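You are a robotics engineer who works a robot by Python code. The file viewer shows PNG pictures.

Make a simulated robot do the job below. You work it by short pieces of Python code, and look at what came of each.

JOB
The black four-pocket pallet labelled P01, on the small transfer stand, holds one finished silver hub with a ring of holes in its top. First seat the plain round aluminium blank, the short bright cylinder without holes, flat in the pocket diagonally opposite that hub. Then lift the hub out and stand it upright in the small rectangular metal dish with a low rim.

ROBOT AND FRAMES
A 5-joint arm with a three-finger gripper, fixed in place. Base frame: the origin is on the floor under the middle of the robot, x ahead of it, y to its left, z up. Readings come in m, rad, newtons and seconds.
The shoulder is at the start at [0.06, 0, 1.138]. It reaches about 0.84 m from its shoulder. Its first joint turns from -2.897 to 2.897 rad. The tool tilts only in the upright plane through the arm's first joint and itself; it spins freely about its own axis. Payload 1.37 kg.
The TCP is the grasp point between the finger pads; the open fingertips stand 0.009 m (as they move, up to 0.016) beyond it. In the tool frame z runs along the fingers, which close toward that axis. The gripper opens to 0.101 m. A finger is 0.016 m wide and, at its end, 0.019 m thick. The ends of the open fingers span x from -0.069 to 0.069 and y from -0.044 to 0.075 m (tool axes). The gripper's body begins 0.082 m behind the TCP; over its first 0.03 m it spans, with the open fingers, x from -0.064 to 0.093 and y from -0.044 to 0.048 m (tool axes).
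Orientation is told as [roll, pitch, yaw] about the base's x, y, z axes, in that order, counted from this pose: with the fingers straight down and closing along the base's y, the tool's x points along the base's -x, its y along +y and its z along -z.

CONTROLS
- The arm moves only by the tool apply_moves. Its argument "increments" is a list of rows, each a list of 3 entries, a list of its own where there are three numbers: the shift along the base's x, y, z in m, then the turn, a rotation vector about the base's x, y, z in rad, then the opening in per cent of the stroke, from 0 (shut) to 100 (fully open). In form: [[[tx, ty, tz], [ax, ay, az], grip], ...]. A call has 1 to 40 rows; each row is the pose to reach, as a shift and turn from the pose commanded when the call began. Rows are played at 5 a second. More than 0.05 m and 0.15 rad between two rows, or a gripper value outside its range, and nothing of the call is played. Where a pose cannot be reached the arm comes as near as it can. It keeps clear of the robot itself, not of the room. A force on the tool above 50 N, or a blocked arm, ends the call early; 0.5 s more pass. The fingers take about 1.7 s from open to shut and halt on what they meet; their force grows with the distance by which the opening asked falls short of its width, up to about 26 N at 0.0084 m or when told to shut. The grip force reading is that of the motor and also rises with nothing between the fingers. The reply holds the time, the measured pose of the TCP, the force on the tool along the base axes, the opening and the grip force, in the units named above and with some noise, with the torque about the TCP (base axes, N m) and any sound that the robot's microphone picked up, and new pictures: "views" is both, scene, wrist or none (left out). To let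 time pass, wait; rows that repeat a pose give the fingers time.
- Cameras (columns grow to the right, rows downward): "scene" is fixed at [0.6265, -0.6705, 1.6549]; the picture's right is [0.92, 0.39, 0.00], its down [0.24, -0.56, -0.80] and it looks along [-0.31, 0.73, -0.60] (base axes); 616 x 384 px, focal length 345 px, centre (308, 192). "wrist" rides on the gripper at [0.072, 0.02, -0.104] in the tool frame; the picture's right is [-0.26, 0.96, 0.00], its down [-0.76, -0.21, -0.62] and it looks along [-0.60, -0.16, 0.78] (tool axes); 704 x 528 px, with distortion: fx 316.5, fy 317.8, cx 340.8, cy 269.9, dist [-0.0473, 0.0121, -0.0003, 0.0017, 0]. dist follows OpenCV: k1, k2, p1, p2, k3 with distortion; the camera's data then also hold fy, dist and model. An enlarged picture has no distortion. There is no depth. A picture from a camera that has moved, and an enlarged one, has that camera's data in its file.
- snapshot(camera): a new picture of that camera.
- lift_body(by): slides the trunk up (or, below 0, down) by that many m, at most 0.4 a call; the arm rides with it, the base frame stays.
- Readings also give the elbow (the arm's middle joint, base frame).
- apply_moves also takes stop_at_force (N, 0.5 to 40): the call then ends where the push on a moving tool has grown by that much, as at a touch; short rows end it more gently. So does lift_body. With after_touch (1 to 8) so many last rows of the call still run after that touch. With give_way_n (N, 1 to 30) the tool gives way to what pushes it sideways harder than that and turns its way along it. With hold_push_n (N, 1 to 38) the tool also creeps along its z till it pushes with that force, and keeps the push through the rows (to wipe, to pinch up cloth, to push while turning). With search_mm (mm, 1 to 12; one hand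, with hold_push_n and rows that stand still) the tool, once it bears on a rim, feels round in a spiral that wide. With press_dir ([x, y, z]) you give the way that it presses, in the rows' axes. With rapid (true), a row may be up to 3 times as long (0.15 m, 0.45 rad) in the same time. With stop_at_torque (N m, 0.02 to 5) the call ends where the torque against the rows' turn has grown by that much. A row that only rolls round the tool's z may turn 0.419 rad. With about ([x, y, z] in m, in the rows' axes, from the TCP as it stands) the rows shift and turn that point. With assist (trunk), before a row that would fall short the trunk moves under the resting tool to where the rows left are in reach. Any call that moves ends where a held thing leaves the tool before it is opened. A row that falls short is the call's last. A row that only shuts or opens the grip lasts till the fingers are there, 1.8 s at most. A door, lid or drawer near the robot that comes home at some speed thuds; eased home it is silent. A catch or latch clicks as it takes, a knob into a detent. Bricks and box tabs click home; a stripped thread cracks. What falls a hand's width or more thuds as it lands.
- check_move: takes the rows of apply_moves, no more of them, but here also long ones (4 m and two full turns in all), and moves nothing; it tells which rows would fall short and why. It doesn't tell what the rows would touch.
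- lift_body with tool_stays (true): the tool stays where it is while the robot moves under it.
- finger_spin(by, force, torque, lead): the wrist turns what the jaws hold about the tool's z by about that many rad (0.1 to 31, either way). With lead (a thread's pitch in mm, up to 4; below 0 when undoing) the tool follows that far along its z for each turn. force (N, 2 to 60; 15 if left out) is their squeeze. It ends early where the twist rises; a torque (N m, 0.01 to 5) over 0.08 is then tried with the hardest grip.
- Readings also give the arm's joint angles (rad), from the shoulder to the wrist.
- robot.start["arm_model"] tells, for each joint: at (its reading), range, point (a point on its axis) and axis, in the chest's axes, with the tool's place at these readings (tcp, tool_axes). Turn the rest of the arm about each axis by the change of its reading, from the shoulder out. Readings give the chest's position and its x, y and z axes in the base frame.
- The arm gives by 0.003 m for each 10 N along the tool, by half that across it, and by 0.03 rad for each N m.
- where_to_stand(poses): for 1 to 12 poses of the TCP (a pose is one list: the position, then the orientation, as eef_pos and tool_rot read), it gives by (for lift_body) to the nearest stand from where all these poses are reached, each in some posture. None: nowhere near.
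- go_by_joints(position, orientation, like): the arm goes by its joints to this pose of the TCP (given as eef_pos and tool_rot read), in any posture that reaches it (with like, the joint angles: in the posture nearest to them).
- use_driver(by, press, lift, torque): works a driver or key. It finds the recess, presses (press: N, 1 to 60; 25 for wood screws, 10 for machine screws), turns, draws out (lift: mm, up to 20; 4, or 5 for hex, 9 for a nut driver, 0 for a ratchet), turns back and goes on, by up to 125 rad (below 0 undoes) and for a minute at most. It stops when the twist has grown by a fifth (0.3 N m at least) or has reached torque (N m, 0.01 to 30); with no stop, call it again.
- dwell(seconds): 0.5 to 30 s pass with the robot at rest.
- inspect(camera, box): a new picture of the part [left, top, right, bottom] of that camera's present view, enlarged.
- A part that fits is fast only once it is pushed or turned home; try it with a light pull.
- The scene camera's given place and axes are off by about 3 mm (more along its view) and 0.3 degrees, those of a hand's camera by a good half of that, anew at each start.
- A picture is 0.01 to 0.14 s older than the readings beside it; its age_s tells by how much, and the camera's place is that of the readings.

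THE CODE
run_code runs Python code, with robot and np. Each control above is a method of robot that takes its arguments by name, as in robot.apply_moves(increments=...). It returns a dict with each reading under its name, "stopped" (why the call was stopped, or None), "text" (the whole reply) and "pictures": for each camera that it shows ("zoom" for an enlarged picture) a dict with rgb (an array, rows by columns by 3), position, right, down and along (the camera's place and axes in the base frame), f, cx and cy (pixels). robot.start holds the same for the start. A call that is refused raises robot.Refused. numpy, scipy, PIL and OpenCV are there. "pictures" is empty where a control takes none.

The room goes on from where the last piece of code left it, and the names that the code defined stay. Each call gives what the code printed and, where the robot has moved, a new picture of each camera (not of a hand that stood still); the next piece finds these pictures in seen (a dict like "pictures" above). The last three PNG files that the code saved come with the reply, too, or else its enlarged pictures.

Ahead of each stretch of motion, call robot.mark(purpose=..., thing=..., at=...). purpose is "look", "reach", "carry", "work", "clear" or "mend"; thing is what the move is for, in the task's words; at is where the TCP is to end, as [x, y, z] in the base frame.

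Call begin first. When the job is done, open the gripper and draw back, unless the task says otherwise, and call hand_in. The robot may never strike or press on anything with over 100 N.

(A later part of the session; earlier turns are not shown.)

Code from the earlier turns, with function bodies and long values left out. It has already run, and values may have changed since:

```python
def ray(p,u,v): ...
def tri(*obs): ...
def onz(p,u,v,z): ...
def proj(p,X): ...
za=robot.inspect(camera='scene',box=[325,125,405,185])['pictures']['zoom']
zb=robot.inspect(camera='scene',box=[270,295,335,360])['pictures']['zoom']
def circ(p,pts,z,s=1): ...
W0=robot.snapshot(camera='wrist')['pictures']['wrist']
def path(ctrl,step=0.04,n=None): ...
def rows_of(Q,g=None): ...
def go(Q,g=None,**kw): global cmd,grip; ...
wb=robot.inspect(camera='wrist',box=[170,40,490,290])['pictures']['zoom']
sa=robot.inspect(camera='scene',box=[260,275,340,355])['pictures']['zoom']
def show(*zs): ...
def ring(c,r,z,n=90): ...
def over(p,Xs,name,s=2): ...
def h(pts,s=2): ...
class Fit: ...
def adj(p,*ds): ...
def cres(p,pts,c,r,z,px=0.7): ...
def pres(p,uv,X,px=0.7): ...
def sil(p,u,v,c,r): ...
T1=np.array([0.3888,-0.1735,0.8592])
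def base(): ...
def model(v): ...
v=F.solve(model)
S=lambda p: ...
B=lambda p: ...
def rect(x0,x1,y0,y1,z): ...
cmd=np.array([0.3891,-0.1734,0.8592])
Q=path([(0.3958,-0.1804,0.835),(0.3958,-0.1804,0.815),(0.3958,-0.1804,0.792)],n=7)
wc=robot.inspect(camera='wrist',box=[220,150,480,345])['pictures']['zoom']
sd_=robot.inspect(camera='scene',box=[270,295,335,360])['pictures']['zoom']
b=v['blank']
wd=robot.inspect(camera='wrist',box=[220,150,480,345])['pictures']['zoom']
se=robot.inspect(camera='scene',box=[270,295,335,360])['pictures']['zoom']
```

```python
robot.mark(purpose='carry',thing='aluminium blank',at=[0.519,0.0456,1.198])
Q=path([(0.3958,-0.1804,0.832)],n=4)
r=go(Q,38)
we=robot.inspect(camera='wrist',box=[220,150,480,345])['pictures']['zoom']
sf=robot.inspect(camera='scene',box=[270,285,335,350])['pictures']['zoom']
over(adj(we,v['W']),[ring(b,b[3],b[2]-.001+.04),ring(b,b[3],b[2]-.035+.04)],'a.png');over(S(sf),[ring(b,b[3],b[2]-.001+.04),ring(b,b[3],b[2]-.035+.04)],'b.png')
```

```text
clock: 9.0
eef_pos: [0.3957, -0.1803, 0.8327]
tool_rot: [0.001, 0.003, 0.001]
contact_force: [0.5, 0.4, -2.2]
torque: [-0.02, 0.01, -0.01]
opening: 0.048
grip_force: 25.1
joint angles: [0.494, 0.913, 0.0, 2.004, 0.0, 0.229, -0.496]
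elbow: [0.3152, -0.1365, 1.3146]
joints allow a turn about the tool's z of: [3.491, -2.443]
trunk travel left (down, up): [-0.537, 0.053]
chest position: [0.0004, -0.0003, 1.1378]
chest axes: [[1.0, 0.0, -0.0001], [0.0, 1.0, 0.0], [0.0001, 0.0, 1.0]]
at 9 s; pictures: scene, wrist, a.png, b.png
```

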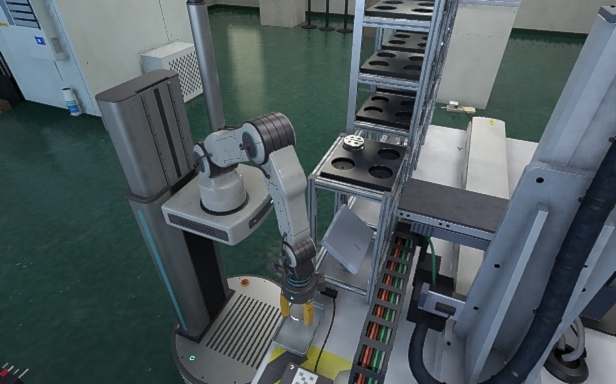

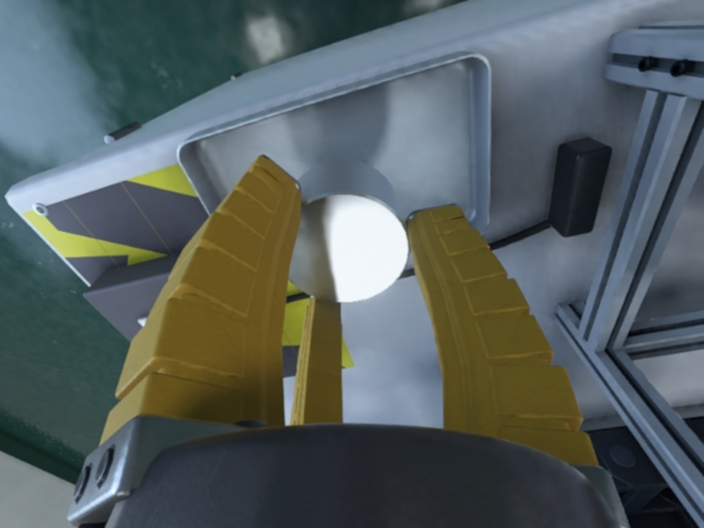

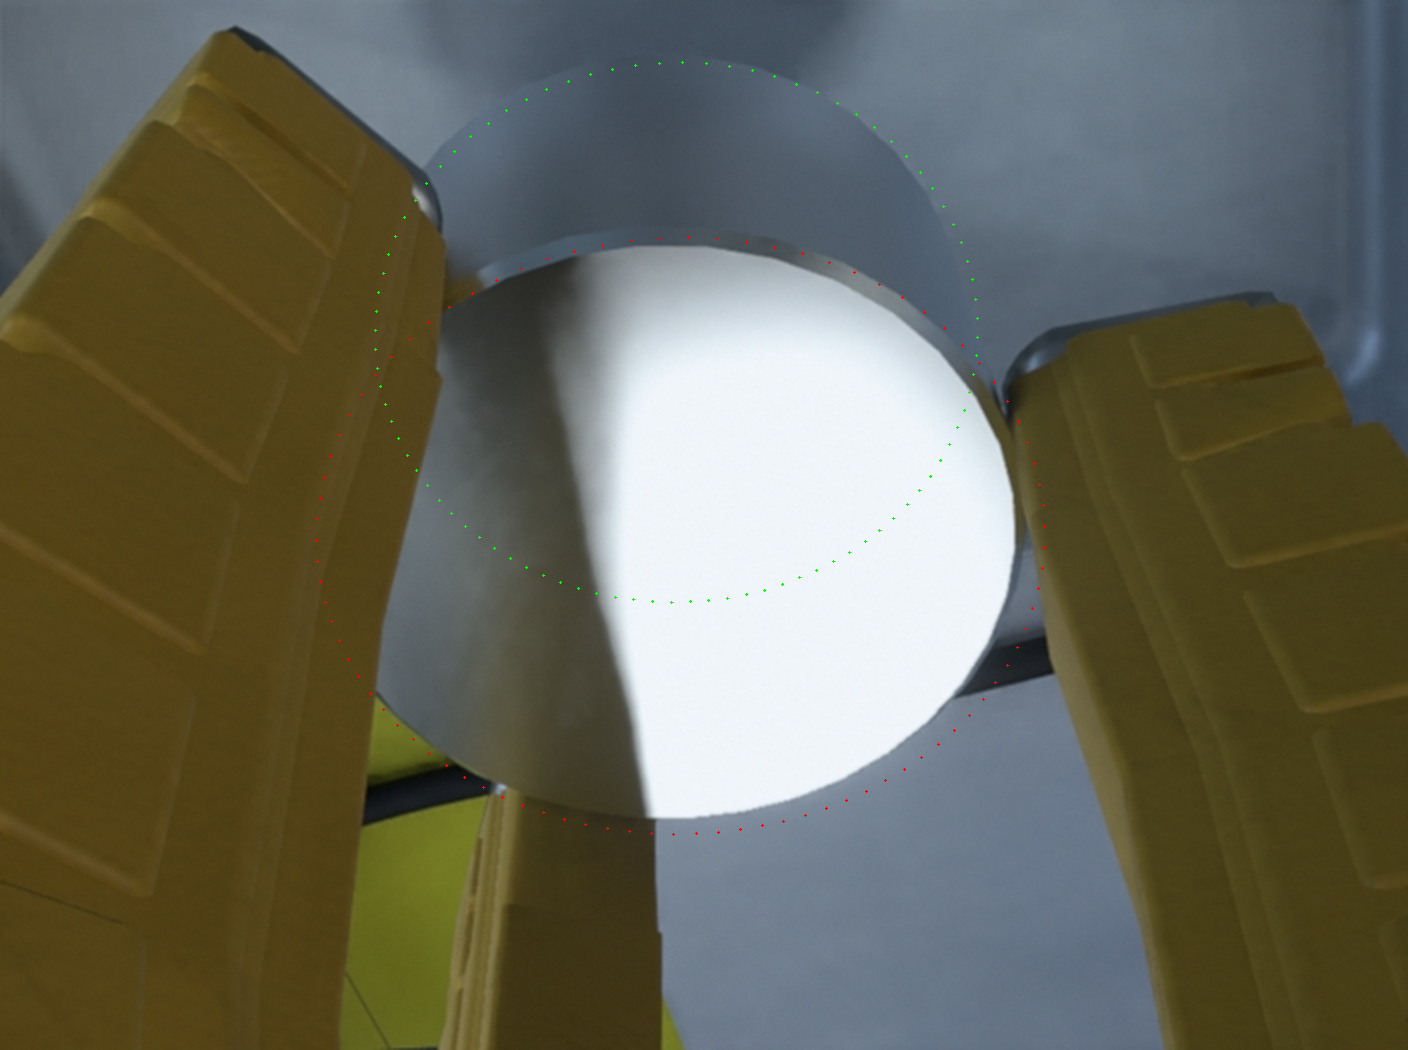

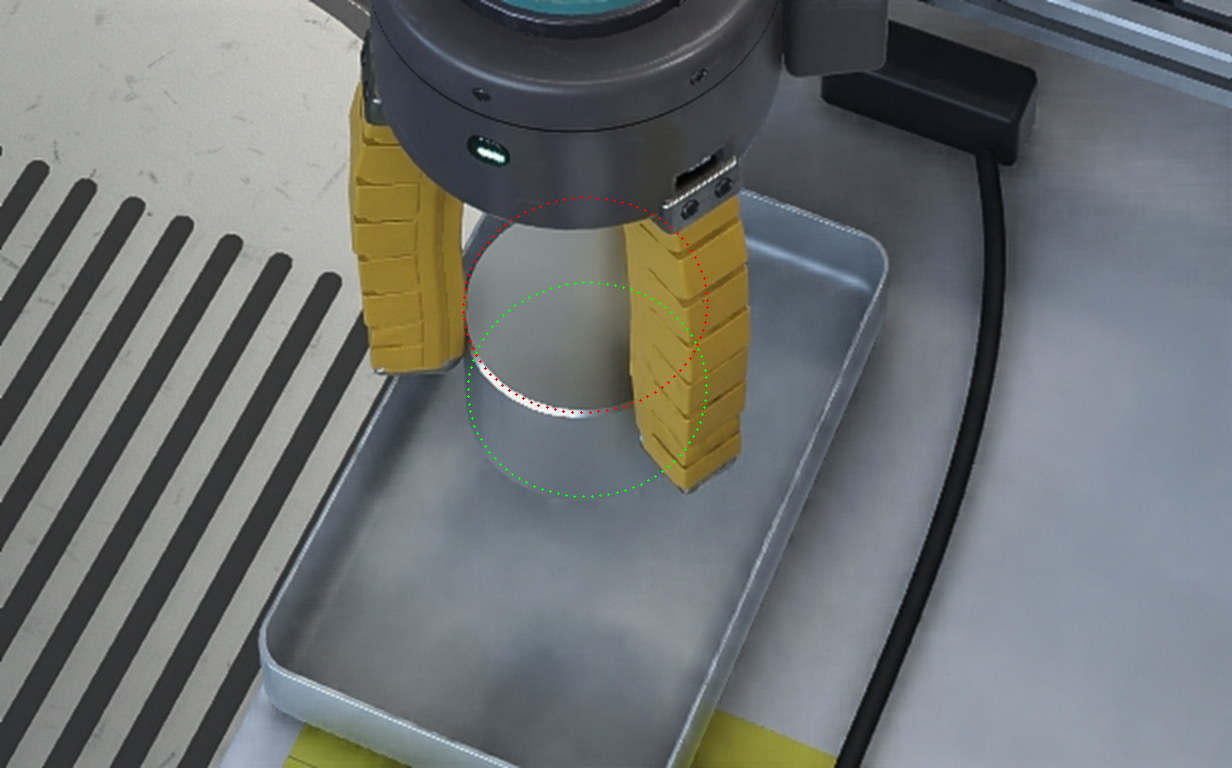

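```python
Q=path([(0.398,-0.182,1.0),(0.44,-0.17,1.265),(0.519,0.0456,1.255),(0.519,0.0456,1.226)],step=0.033)
print(Q)
ck=robot.check_move(increments=rows_of(Q))['text'];print(ck)
ok=all(q[2]>1.235 or q[1]<-0.105 or q[1]>0.035 for q in Q);print(ok)
if ok and ck.startswith('every'):
    r=go(Q)
    wf=robot.inspect(camera='wrist',box=[220,100,480,310])['pictures']['zoom']
    sg=robot.inspect(camera='scene',box=[350,140,410,185])['pictures']['zoom']
    show(wf,sg)
```

```text
[[ 0.3959 -0.1805  0.8399]
 [ 0.3962 -0.1806  0.8557]
 [ 0.3968 -0.1807  0.8795]
 [ 0.398  -0.1807  0.9111]
 [ 0.3995 -0.1806  0.9428]
 [ 0.4015 -0.1803  0.9744]
 [ 0.4039 -0.1799  1.0059]
 [ 0.4068 -0.1792  1.0374]
 [ 0.4102 -0.1784  1.0689]
 [ 0.4142 -0.1773  1.1003]
 [ 0.4189 -0.176   1.1316]
 [ 0.4244 -0.173   1.1626]
 [ 0.4313 -0.1658  1.1926]
 [ 0.4401 -0.1527  1.22  ]
 [ 0.4507 -0.1325  1.2417]
 [ 0.4623 -0.1064  1.255 ]
 [ 0.4738 -0.0774  1.26  ]
 [ 0.4848 -0.0477  1.2592]
 [ 0.4957 -0.0181  1.2564]
 [ 0.5064  0.0112  1.2511]
 [ 0.5141  0.0322  1.2434]
 [ 0.5183  0.0436  1.2335]
 [ 0.519   0.0456  1.226 ]]
every row is in reach
True
clock: 14.7
eef_pos: [0.5193, 0.0435, 1.2257]
tool_rot: [-0.001, 0.002, 0.002]
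contact_force: [0.5, 0.1, -1.8]
torque: [0.01, 0.02, 0.02]
opening: 0.048
grip_force: 24.8
joint angles: [-0.093, 0.531, 0.0, 0.979, 0.0, 1.634, 0.091]
elbow: [0.2613, 0.0205, 1.4132]
joints allow a turn about the tool's z of: [2.793, -2.967]
trunk travel left (down, up): [-0.537, 0.053]
chest position: [0.0005, 0.0001, 1.1373]
chest axes: [[1.0, 0.0, -0.0002], [0.0, 1.0, -0.0008], [0.0002, 0.0008, 1.0]]
at 15 s; pictures: scene, wrist, a.png, b.png
```

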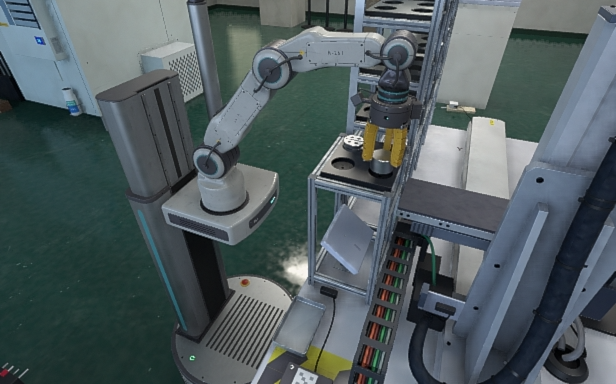

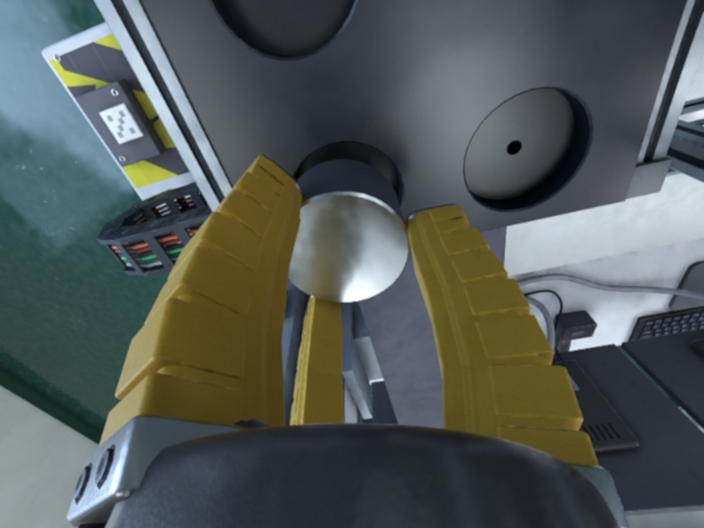

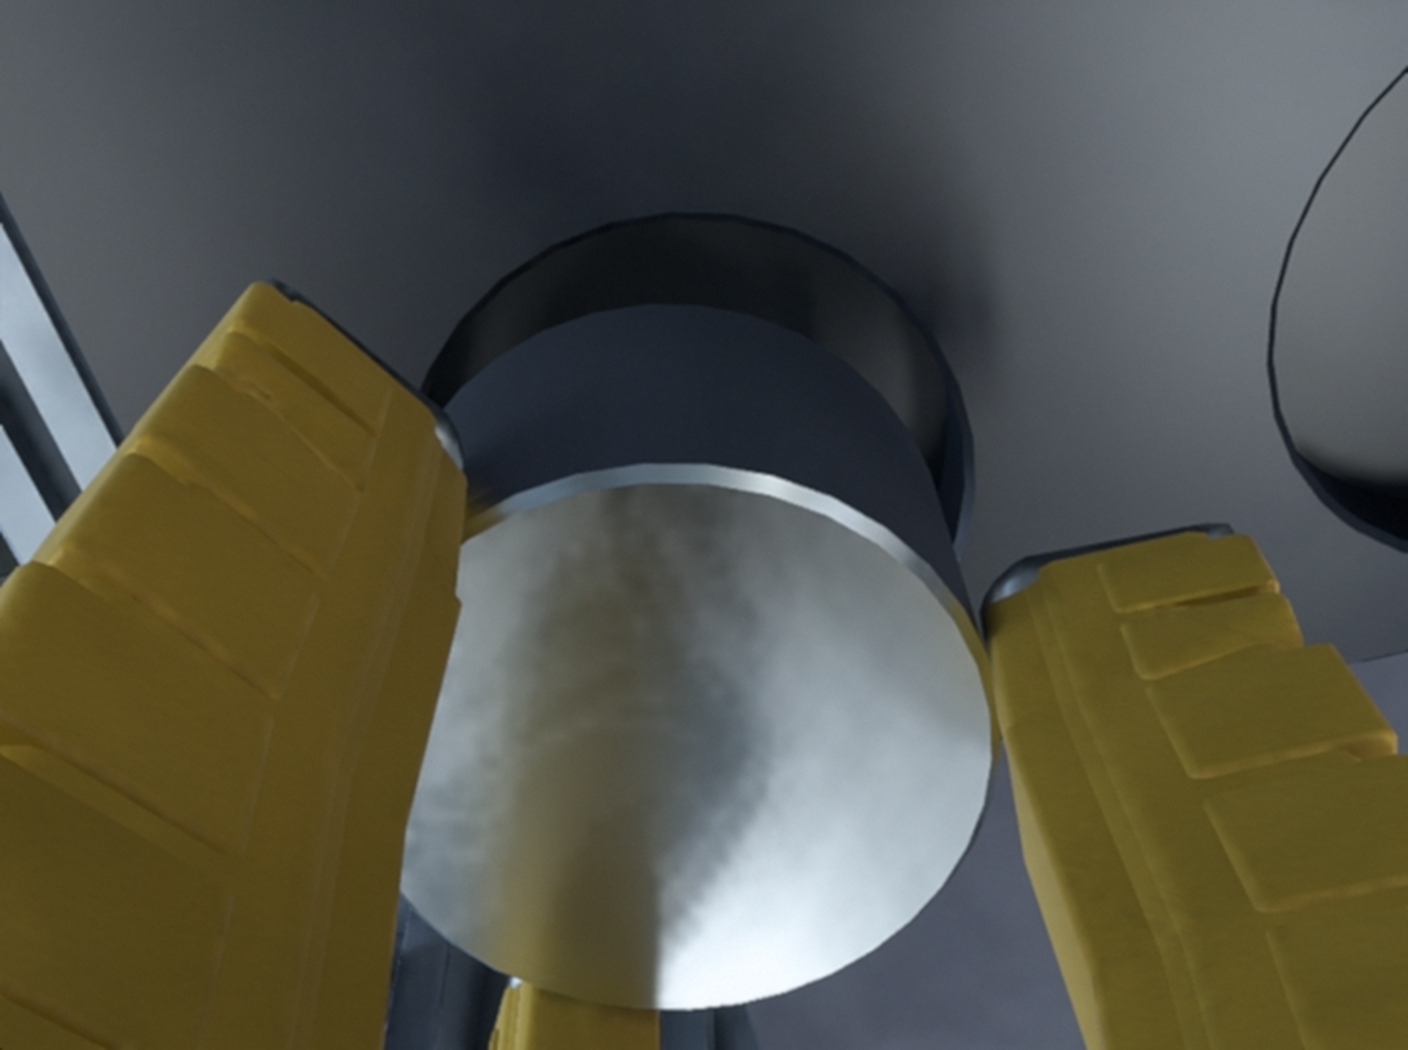

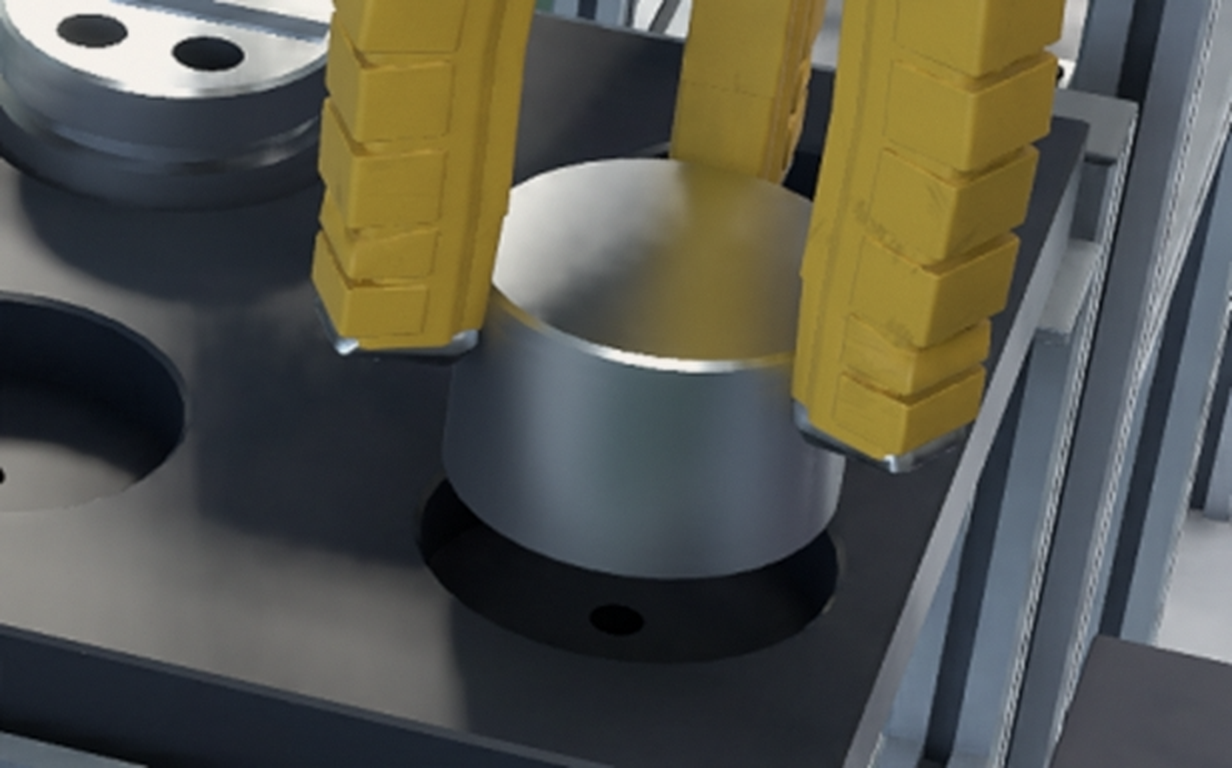

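```python
W2=robot.snapshot(camera='wrist')['pictures']['wrist'];print(W2['position'],wf['position'])
def base2():
    F=base();F.add('n2',np.zeros(6),[.0008]*3+[.0015]*3);F.add('bh',[.519,.045,1.225]);return F
def model2(v):
    R=model(v);S=lambda p:adj(p,v['S']);C=lambda p:adj(p,v['W'],v['n2'])
    b=v['bh'];rb=v['blank'][3];hb=v['hb'][0]
    R+=[cres(C(wf),h([(670,463),(500,503),(900,541),(1000,750),(680,1010),(900,930),(450,944)]),b,rb,b[2]-.001,1),
        cres(C(wf),h([(665,304),(520,343),(800,335),(890,409),(450,402)]),b,rb,b[2]-hb+.001,1),
        cres(C(wf),h([(690,211),(555,245),(455,325),(835,247),(935,343),(975,465)]),v['pb'],v['rp'][0],v['zp'][0],1),
        cres(C(wf),h([(1267,360),(1316,183),(1290,460)]),v['pc'],v['rp'][0],v['zp'][0],1.5),
        pres(C(W2),(514.5,147.5),np.r_[v['pc'],v['zf']],1),
        cres(S(sg),h([(650,157),(690,374),(550,339)]),b,rb,b[2]-.001,1.5),
        cres(S(sg),h([(675,578),(530,549),(800,549),(443,462)]),b,rb,b[2]-hb+.001,1),
        cres(S(sg),h([(414,522),(846,565),(665,663)]),v['pb'],v['rp'][0],v['zp'][0],1),
        pres(S(sg),h([(616,620)])[0],np.r_[v['pb'],v['zf']],1)]
    return R
F=base2();v=F.solve(model2)
for n in ('S','W','n2','blank','hb','hub','zp','zf','rp','pa','pb','pc','bh'):print(n,v[n],F.sd[n])
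print(F.r.cost,np.abs(F.r.fun).max(),'offset',v['pb']-v['bh'][:2],'drop',v['bh'][2]-v['hb']-v['zf'])
bh=v['bh'];rr_=v['blank'][3]
Xs=[ring(bh,rr_,bh[2]-.001),ring(bh,rr_,bh[2]-v['hb'][0]+.001),ring(v['pb'],v['rp'][0],v['zp'][0])]
over(adj(wf,v['W'],v['n2']),Xs,'a.png');over(S(sg),Xs,'b.png')
```

```text
[0.4489 0.0617 1.3326] [0.4489 0.0617 1.3326]
S [ 0.0019 -0.0059  0.0003 -0.0061 -0.0026 -0.0027] [0.0023 0.0018 0.0022 0.0021 0.0019 0.0026]
W [-0.0021  0.0001 -0.0001 -0.002   0.     -0.0007] [0.001  0.0014 0.0017 0.0023 0.002  0.0023]
n2 [-0.0013  0.0005 -0.0001  0.0003  0.0005  0.0004] [0.0006 0.0007 0.0007 0.0014 0.0014 0.0015]
blank [ 0.3956 -0.1804  0.7915  0.0279] [0.0009 0.0013 0.002  0.0001]
hb [0.0359] [0.0003]
hub [0.4214 0.1366 1.1962 0.0284] [0.0008 0.0016 0.0018 0.0001]
zp [1.1763] [0.0018]
zf [1.1624] [0.0018]
rp [0.0308] [0.0001]
pa [0.4214 0.0452] [0.0008 0.0015]
pb [0.5194 0.0449] [0.0007 0.0015]
pc [0.5196 0.1367] [0.0008 0.0017]
bh [0.5199 0.0423 1.2254] [0.0007 0.0015 0.0018]
21.41260356517698 2.648816547532452 offset [-0.0005  0.0026] drop [0.0271]
at 15 s; pictures: a.png, b.png
```

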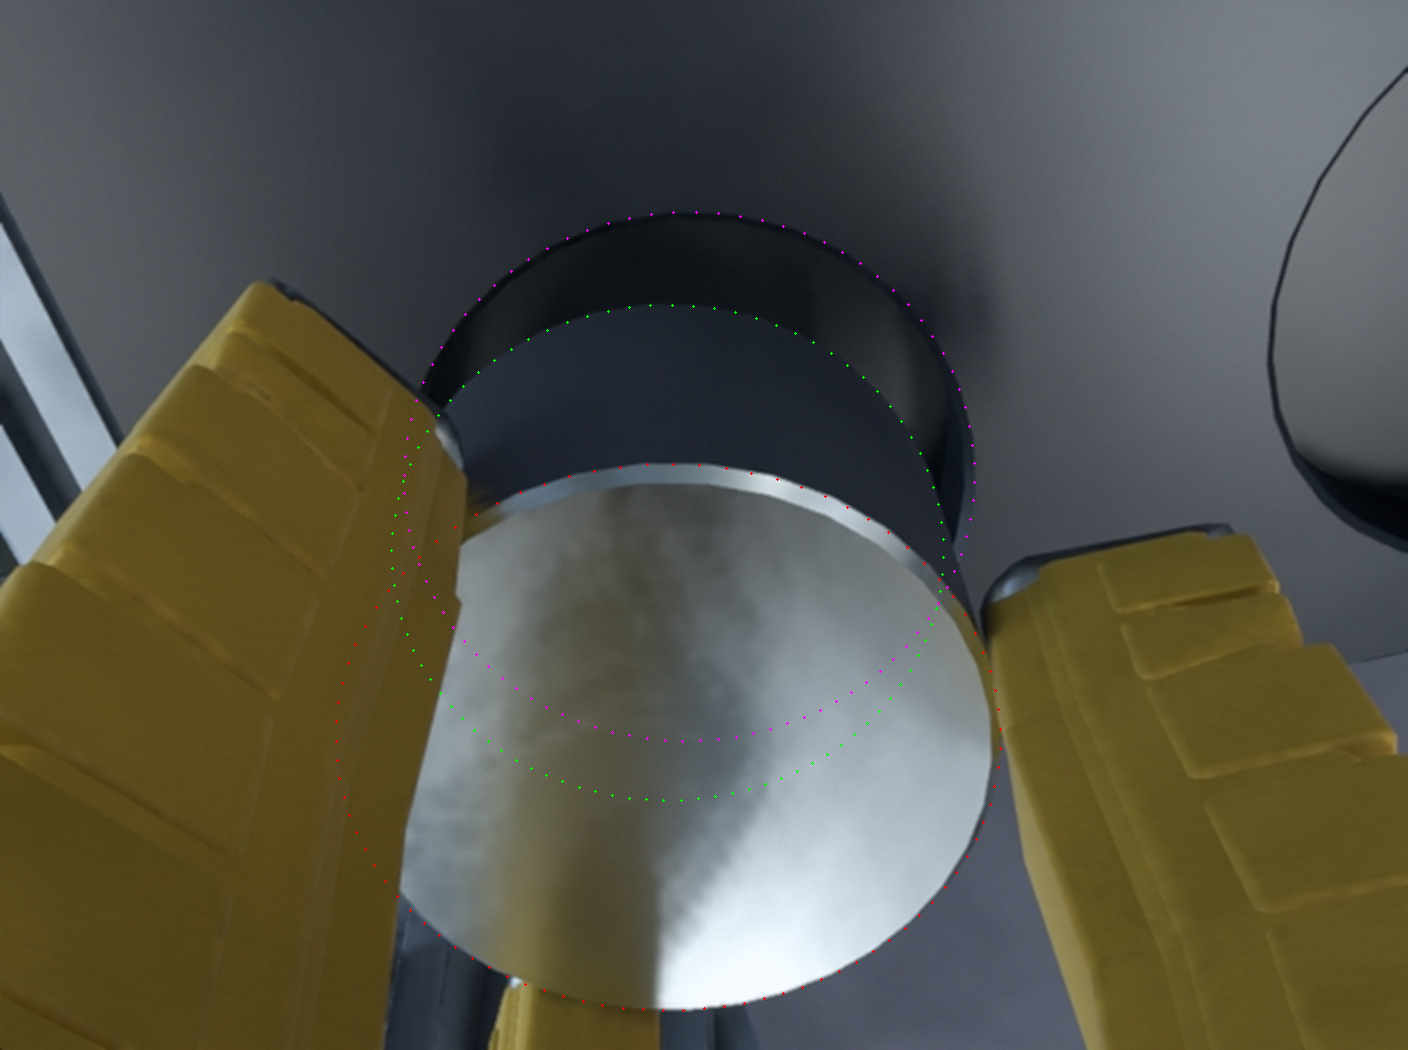

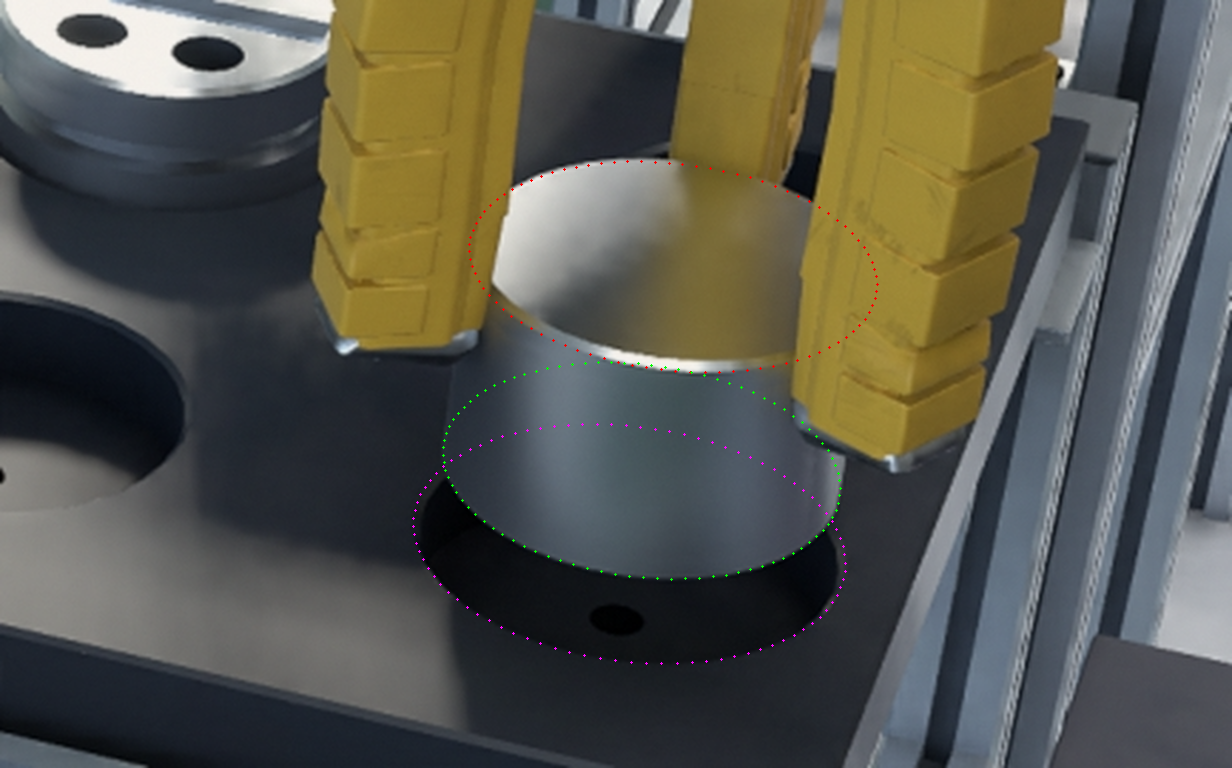

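```python
robot.mark(purpose='carry',thing='aluminium blank',at=[0.5187,0.0471,1.198])
Q=np.array([[0.5187,0.0471,z] for z in (1.221,1.216,1.211,1.206,1.202,1.1995,1.198,1.197)])
r=go(Q,stop_at_force=4)
wg=robot.inspect(camera='wrist',box=[220,100,480,310])['pictures']['zoom']
sh=robot.inspect(camera='scene',box=[350,140,410,185])['pictures']['zoom']
Xs=[ring(v['pb'],rr_,v['zf'][0]+v['hb'][0]-.001),ring(v['pb'],v['rp'][0],v['zp'][0])]
over(adj(wg,v['W']),Xs,'a.png');over(S(sh),Xs,'b.png')
```

```text
clock: 17.0
eef_pos: [0.5192, 0.0462, 1.2006]
tool_rot: [-0.001, 0.002, 0.002]
contact_force: [0.7, -0.1, -1.3]
torque: [0.01, -0.01, 0.02]
opening: 0.048
grip_force: 25.3
joint angles: [-0.098, 0.518, 0.0, 1.103, 0.0, 1.522, 0.096]
elbow: [0.2563, 0.0186, 1.4141]
joints allow a turn about the tool's z of: [2.793, -2.967]
trunk travel left (down, up): [-0.537, 0.053]
chest position: [0.0005, 0.0001, 1.1373]
chest axes: [[1.0, 0.0, -0.0002], [0.0, 1.0, -0.0008], [0.0002, 0.0008, 1.0]]
stopped in row 8: the force on the tool changed by as much as was asked; the commanded pose now lies on the row's line, as far along as the tool got
at 17 s; pictures: scene, wrist, a.png, b.png
```

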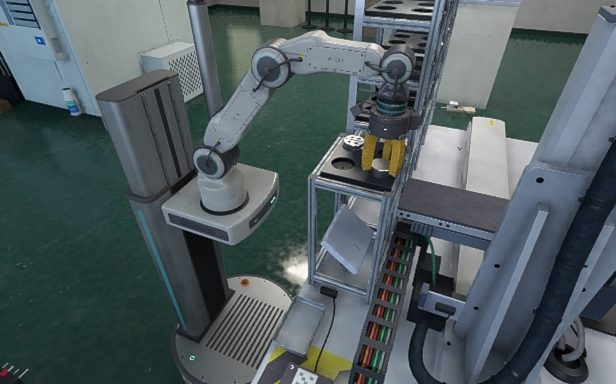

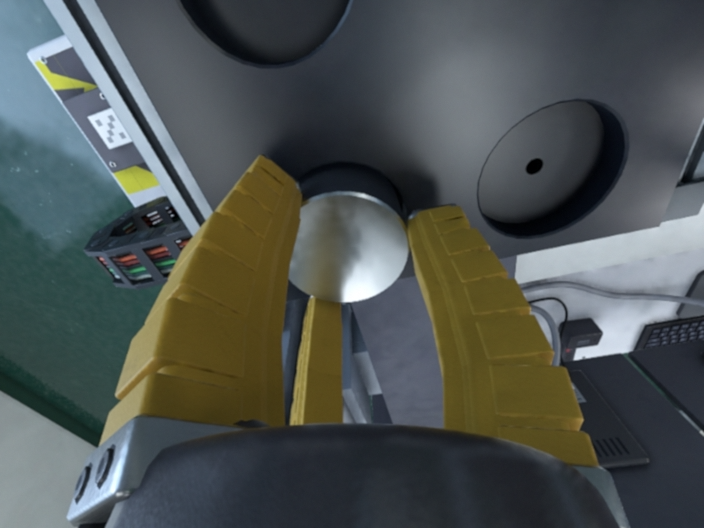

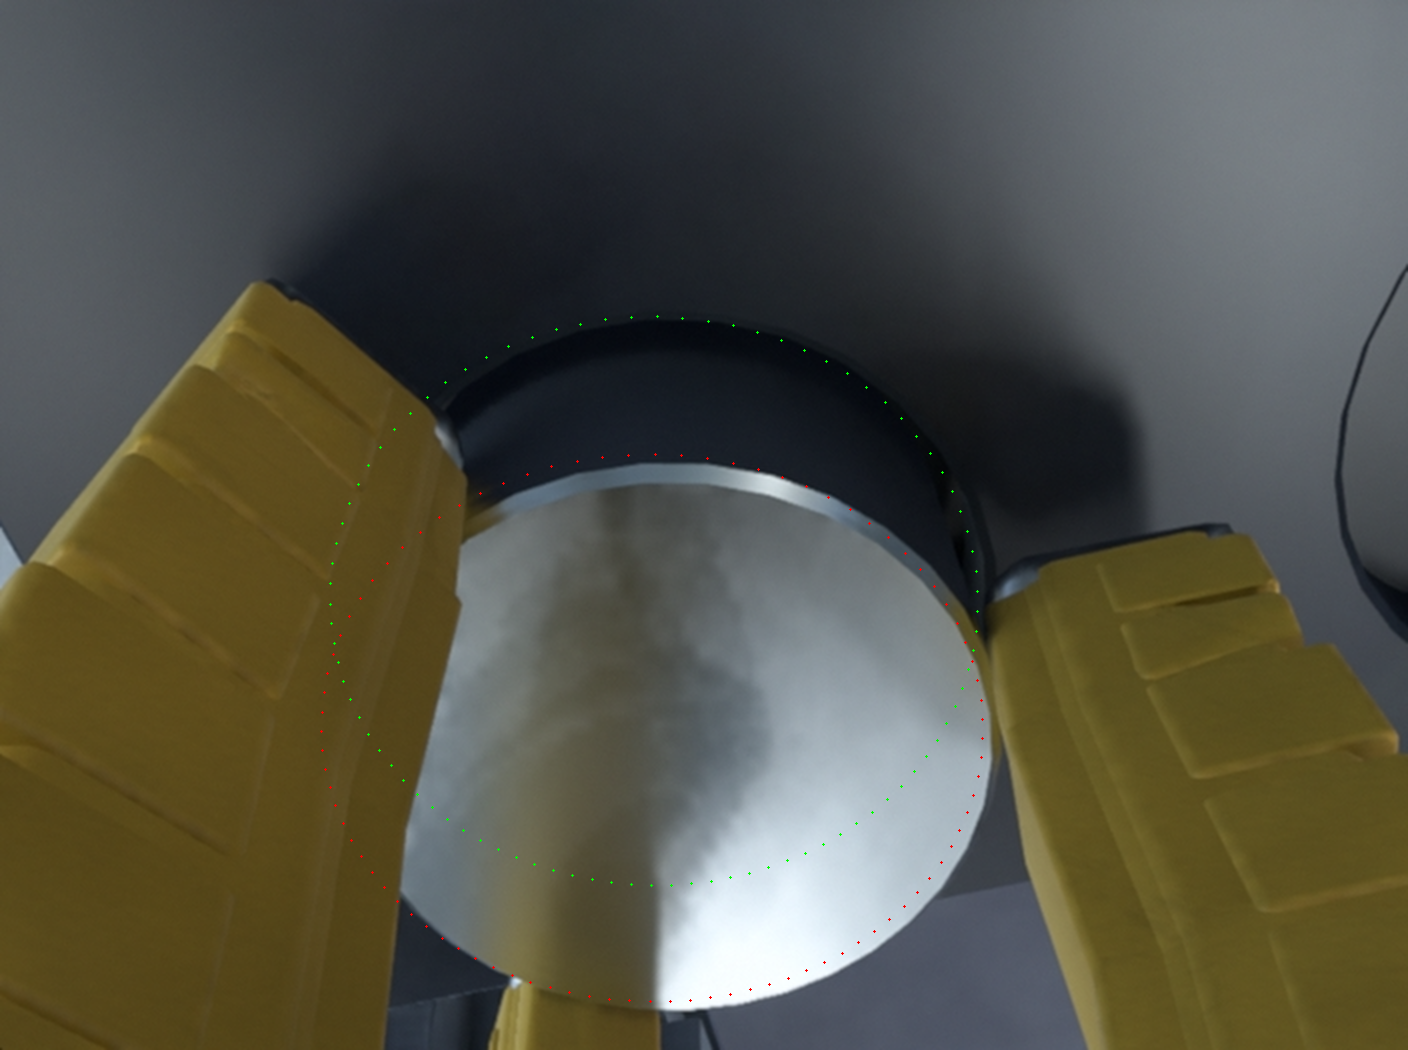

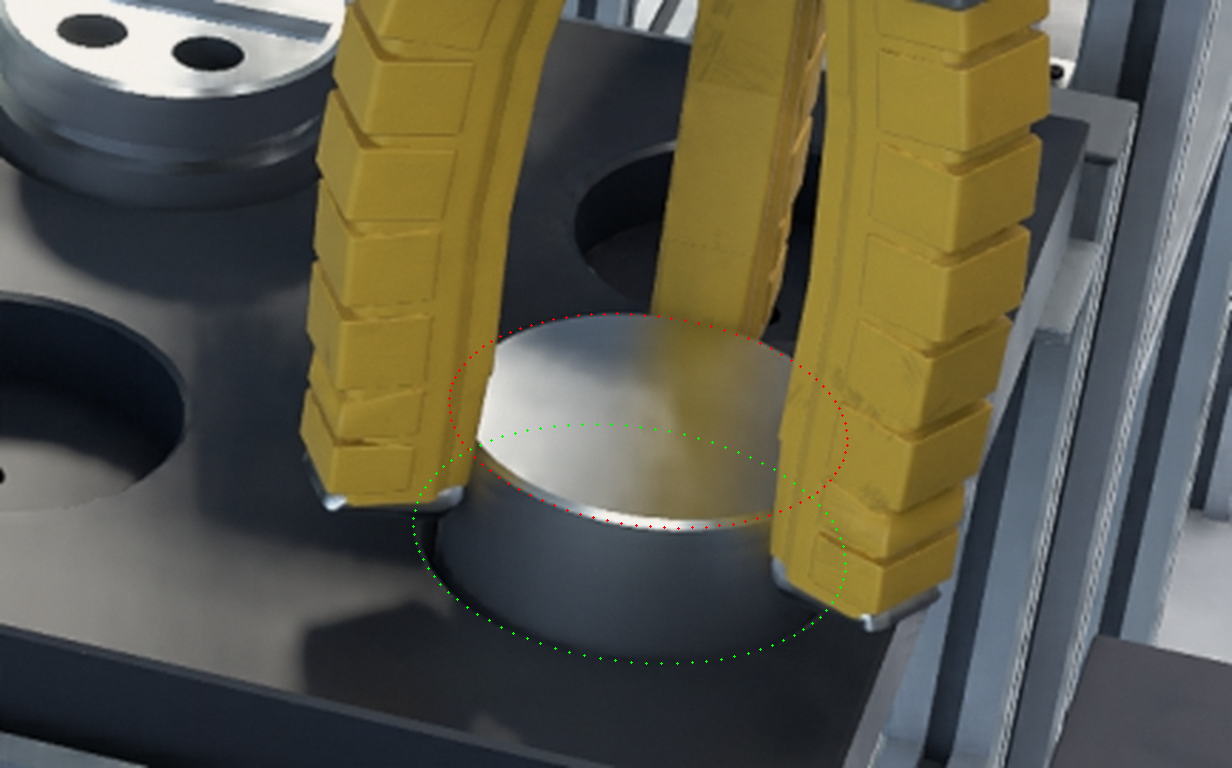

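```python
A0=adj(W0,v['W'],v['n0'])
def xy_cross(a,b):
    (o1,d1),(o2,d2)=ray(*a),ray(*b);t=np.linalg.solve(np.c_[d1[:2],-d2[:2]],o2[:2]-o1[:2]);return o1[:2]+t[0]*d1[:2]
post=[xy_cross((A0,1200/2,316/2),(S(za),378/2,60/2)),xy_cross((A0,1200/2,395/2),(S(za),470/2,90/2))];print('rack post',post)
assert min(p[1] for p in post)>0.23
cmd=np.array([0.5187,0.0465,1.1995])
robot.mark(purpose='clear',thing='aluminium blank',at=[0.5187,0.0465,1.225])
r=go([cmd.copy()],70)
robot.mark(purpose='reach',thing='silver hub',at=[0.4212,0.1375,1.195])
Q=path([(0.5187,0.0465,1.24),(0.505,0.06,1.246),(0.4212,0.1375,1.246),(0.4212,0.1375,1.226)],step=0.022)
print(Q)
r=go(Q)
wh=robot.inspect(camera='wrist',box=[220,100,480,310])['pictures']['zoom']
si=robot.inspect(camera='scene',box=[325,110,395,165])['pictures']['zoom']
u=v['hub'];Xs=[ring(u,u[3],u[2]-.001)]
over(adj(wh,v['W']),Xs,'a.png');over(S(si),Xs,'b.png')
```

```text
rack post [array([0.3665, 0.2483]), array([0.389 , 0.2508])]
clock: 17.9
eef_pos: [0.5187, 0.0458, 1.2005]
tool_rot: [-0.001, 0.002, 0.002]
contact_force: [0.2, 0.9, 0.3]
mean force: [0.21, -0.05, -0.44]
torque: [0.0, -0.02, 0.02]
opening: 0.0689
grip_force: 2.1
joint angles: [-0.096, 0.517, 0.0, 1.107, 0.0, 1.52, 0.096]
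elbow: [0.2553, 0.0172, 1.4166]
joints allow a turn about the tool's z of: [2.793, -2.967]
trunk travel left (down, up): [-0.537, 0.053]
chest position: [0.0004, 0.0001, 1.1373]
chest axes: [[1.0, 0.0, -0.0001], [0.0, 1.0, -0.0008], [0.0001, 0.0008, 1.0]]
[[0.5187 0.0465 1.2045]
 [0.5184 0.0468 1.2144]
 [0.5172 0.048  1.2291]
 [0.5095 0.0556 1.2437]
 [0.4951 0.0691 1.2453]
 [0.4805 0.0826 1.2458]
 [0.466  0.0961 1.246 ]
 [0.4514 0.1095 1.2455]
 [0.437  0.1229 1.243 ]
 [0.4268 0.1323 1.2379]
 [0.4219 0.1369 1.2308]
 [0.4212 0.1375 1.226 ]]
clock: 21.2
eef_pos: [0.4206, 0.1388, 1.2251]
tool_rot: [-0.001, 0.002, 0.002]
contact_force: [-0.1, -0.4, -0.1]
torque: [0.01, 0.03, 0.02]
opening: 0.0689
grip_force: 1.8
joint angles: [-0.361, 0.262, 0.0, 1.417, 0.0, 1.464, 0.36]
elbow: [0.1745, 0.0406, 1.4559]
joints allow a turn about the tool's z of: [2.618, -3.316]
trunk travel left (down, up): [-0.537, 0.053]
chest position: [0.0, 0.0004, 1.1373]
chest axes: [[1.0, 0.0, 0.0002], [0.0, 1.0, -0.001], [-0.0002, 0.001, 1.0]]
at 21 s; pictures: scene, wrist, a.png, b.png
```

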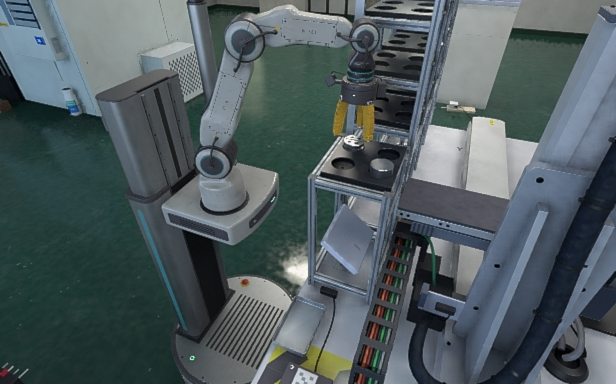

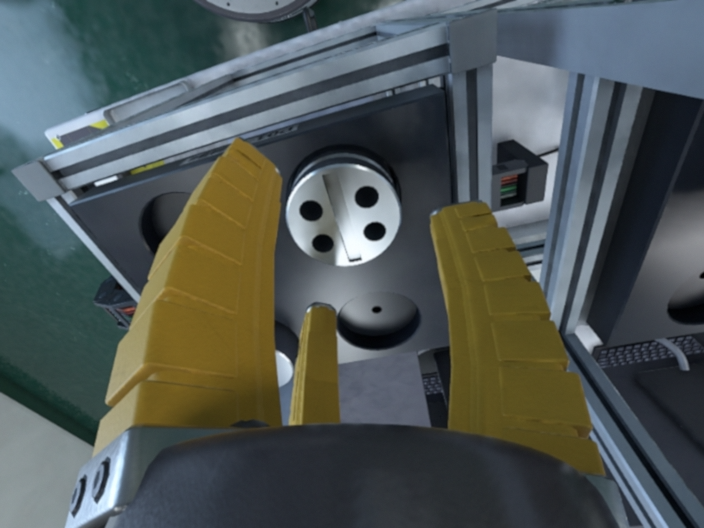

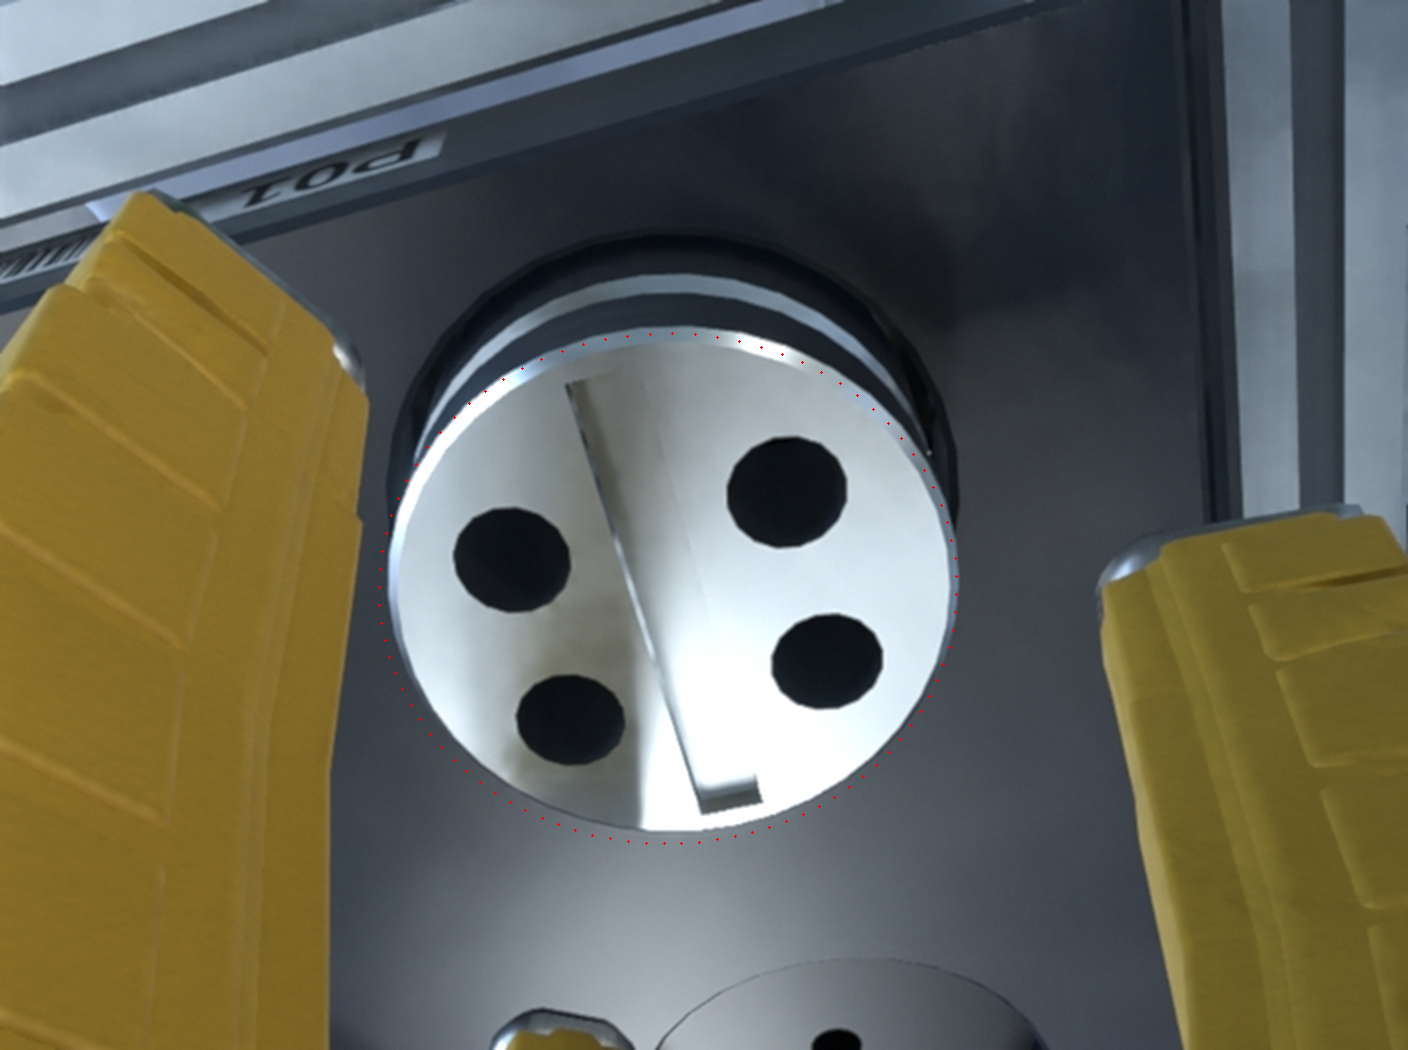

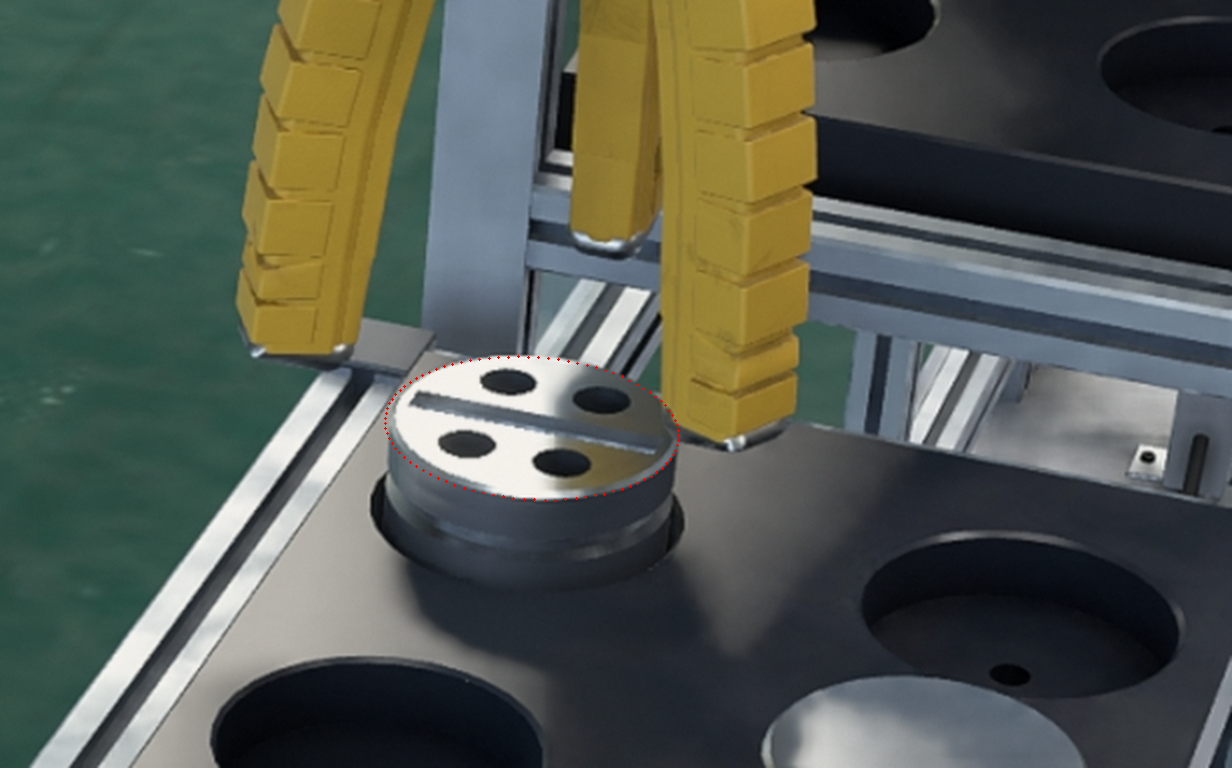

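```python
def relc(p,pts,r=0.028):
    z=p['position'][2]-0.1;c,e=circ(p,pts,z,2);return (np.r_[c[:2],z]-p['position'])*r/c[2],e
held,e1=relc(wf,[(670,463),(500,503),(900,541),(1000,750),(680,1010),(900,930),(450,944)])
hb_,e2=relc(wh,[(388,570),(959,575),(672,326),(675,832),(480,390),(865,390)])
d=hb_-held;print(held,hb_,d,e1,e2)
assert np.abs(d[:2]).max()<0.004 and -0.034<d[2]<-0.024
tgt=cmd+d+[0,0,-0.0005];print(tgt)
robot.mark(purpose='reach',thing='silver hub',at=tgt.tolist())
r=go(path([tgt+[0,0,0.015],tgt],n=5))
if abs(r['contact_force'][2])<3:
    r=go([cmd.copy()],40)
wi=robot.inspect(camera='wrist',box=[220,100,480,310])['pictures']['zoom']
sj=robot.inspect(camera='scene',box=[325,122,405,182])['pictures']['zoom']
show(wi,sj)
```

```text
[ 0.0745 -0.0198 -0.1082] [ 0.074  -0.0191 -0.1356] [-0.0005  0.0007 -0.0274] 0.0001 0.0001
[0.4207 0.1382 1.1981]
clock: 22.5
eef_pos: [0.421, 0.1392, 1.1979]
tool_rot: [-0.001, 0.003, 0.002]
contact_force: [0.5, 0.2, -0.7]
torque: [0.01, -0.03, -0.01]
opening: 0.0689
grip_force: 2.2
joint angles: [-0.363, 0.267, 0.0, 1.517, 0.0, 1.36, 0.361]
elbow: [0.1743, 0.0438, 1.4533]
joints allow a turn about the tool's z of: [2.618, -3.316]
trunk travel left (down, up): [-0.537, 0.053]
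chest position: [0.0, 0.0004, 1.1373]
chest axes: [[1.0, 0.0, 0.0002], [0.0, 1.0, -0.001], [-0.0002, 0.001, 1.0]]
clock: 23.7
eef_pos: [0.4203, 0.1401, 1.1982]
tool_rot: [-0.001, 0.002, 0.002]
contact_force: [0.5, -0.2, 2.7]
mean force: [-0.24, 0.12, 0.72]
torque: [0.08, 0.02, 0.03]
opening: 0.0488
grip_force: 28.3
joint angles: [-0.365, 0.267, 0.0, 1.513, 0.0, 1.363, 0.363]
elbow: [0.1743, 0.0438, 1.4533]
joints allow a turn about the tool's z of: [2.618, -3.316]
trunk travel left (down, up): [-0.537, 0.053]
chest position: [-0.001, 0.0013, 1.138]
chest axes: [[1.0, 0.0, 0.0003], [0.0, 1.0, -0.001], [-0.0003, 0.001, 1.0]]
at 24 s; pictures: scene, wrist, a.png, b.png
```

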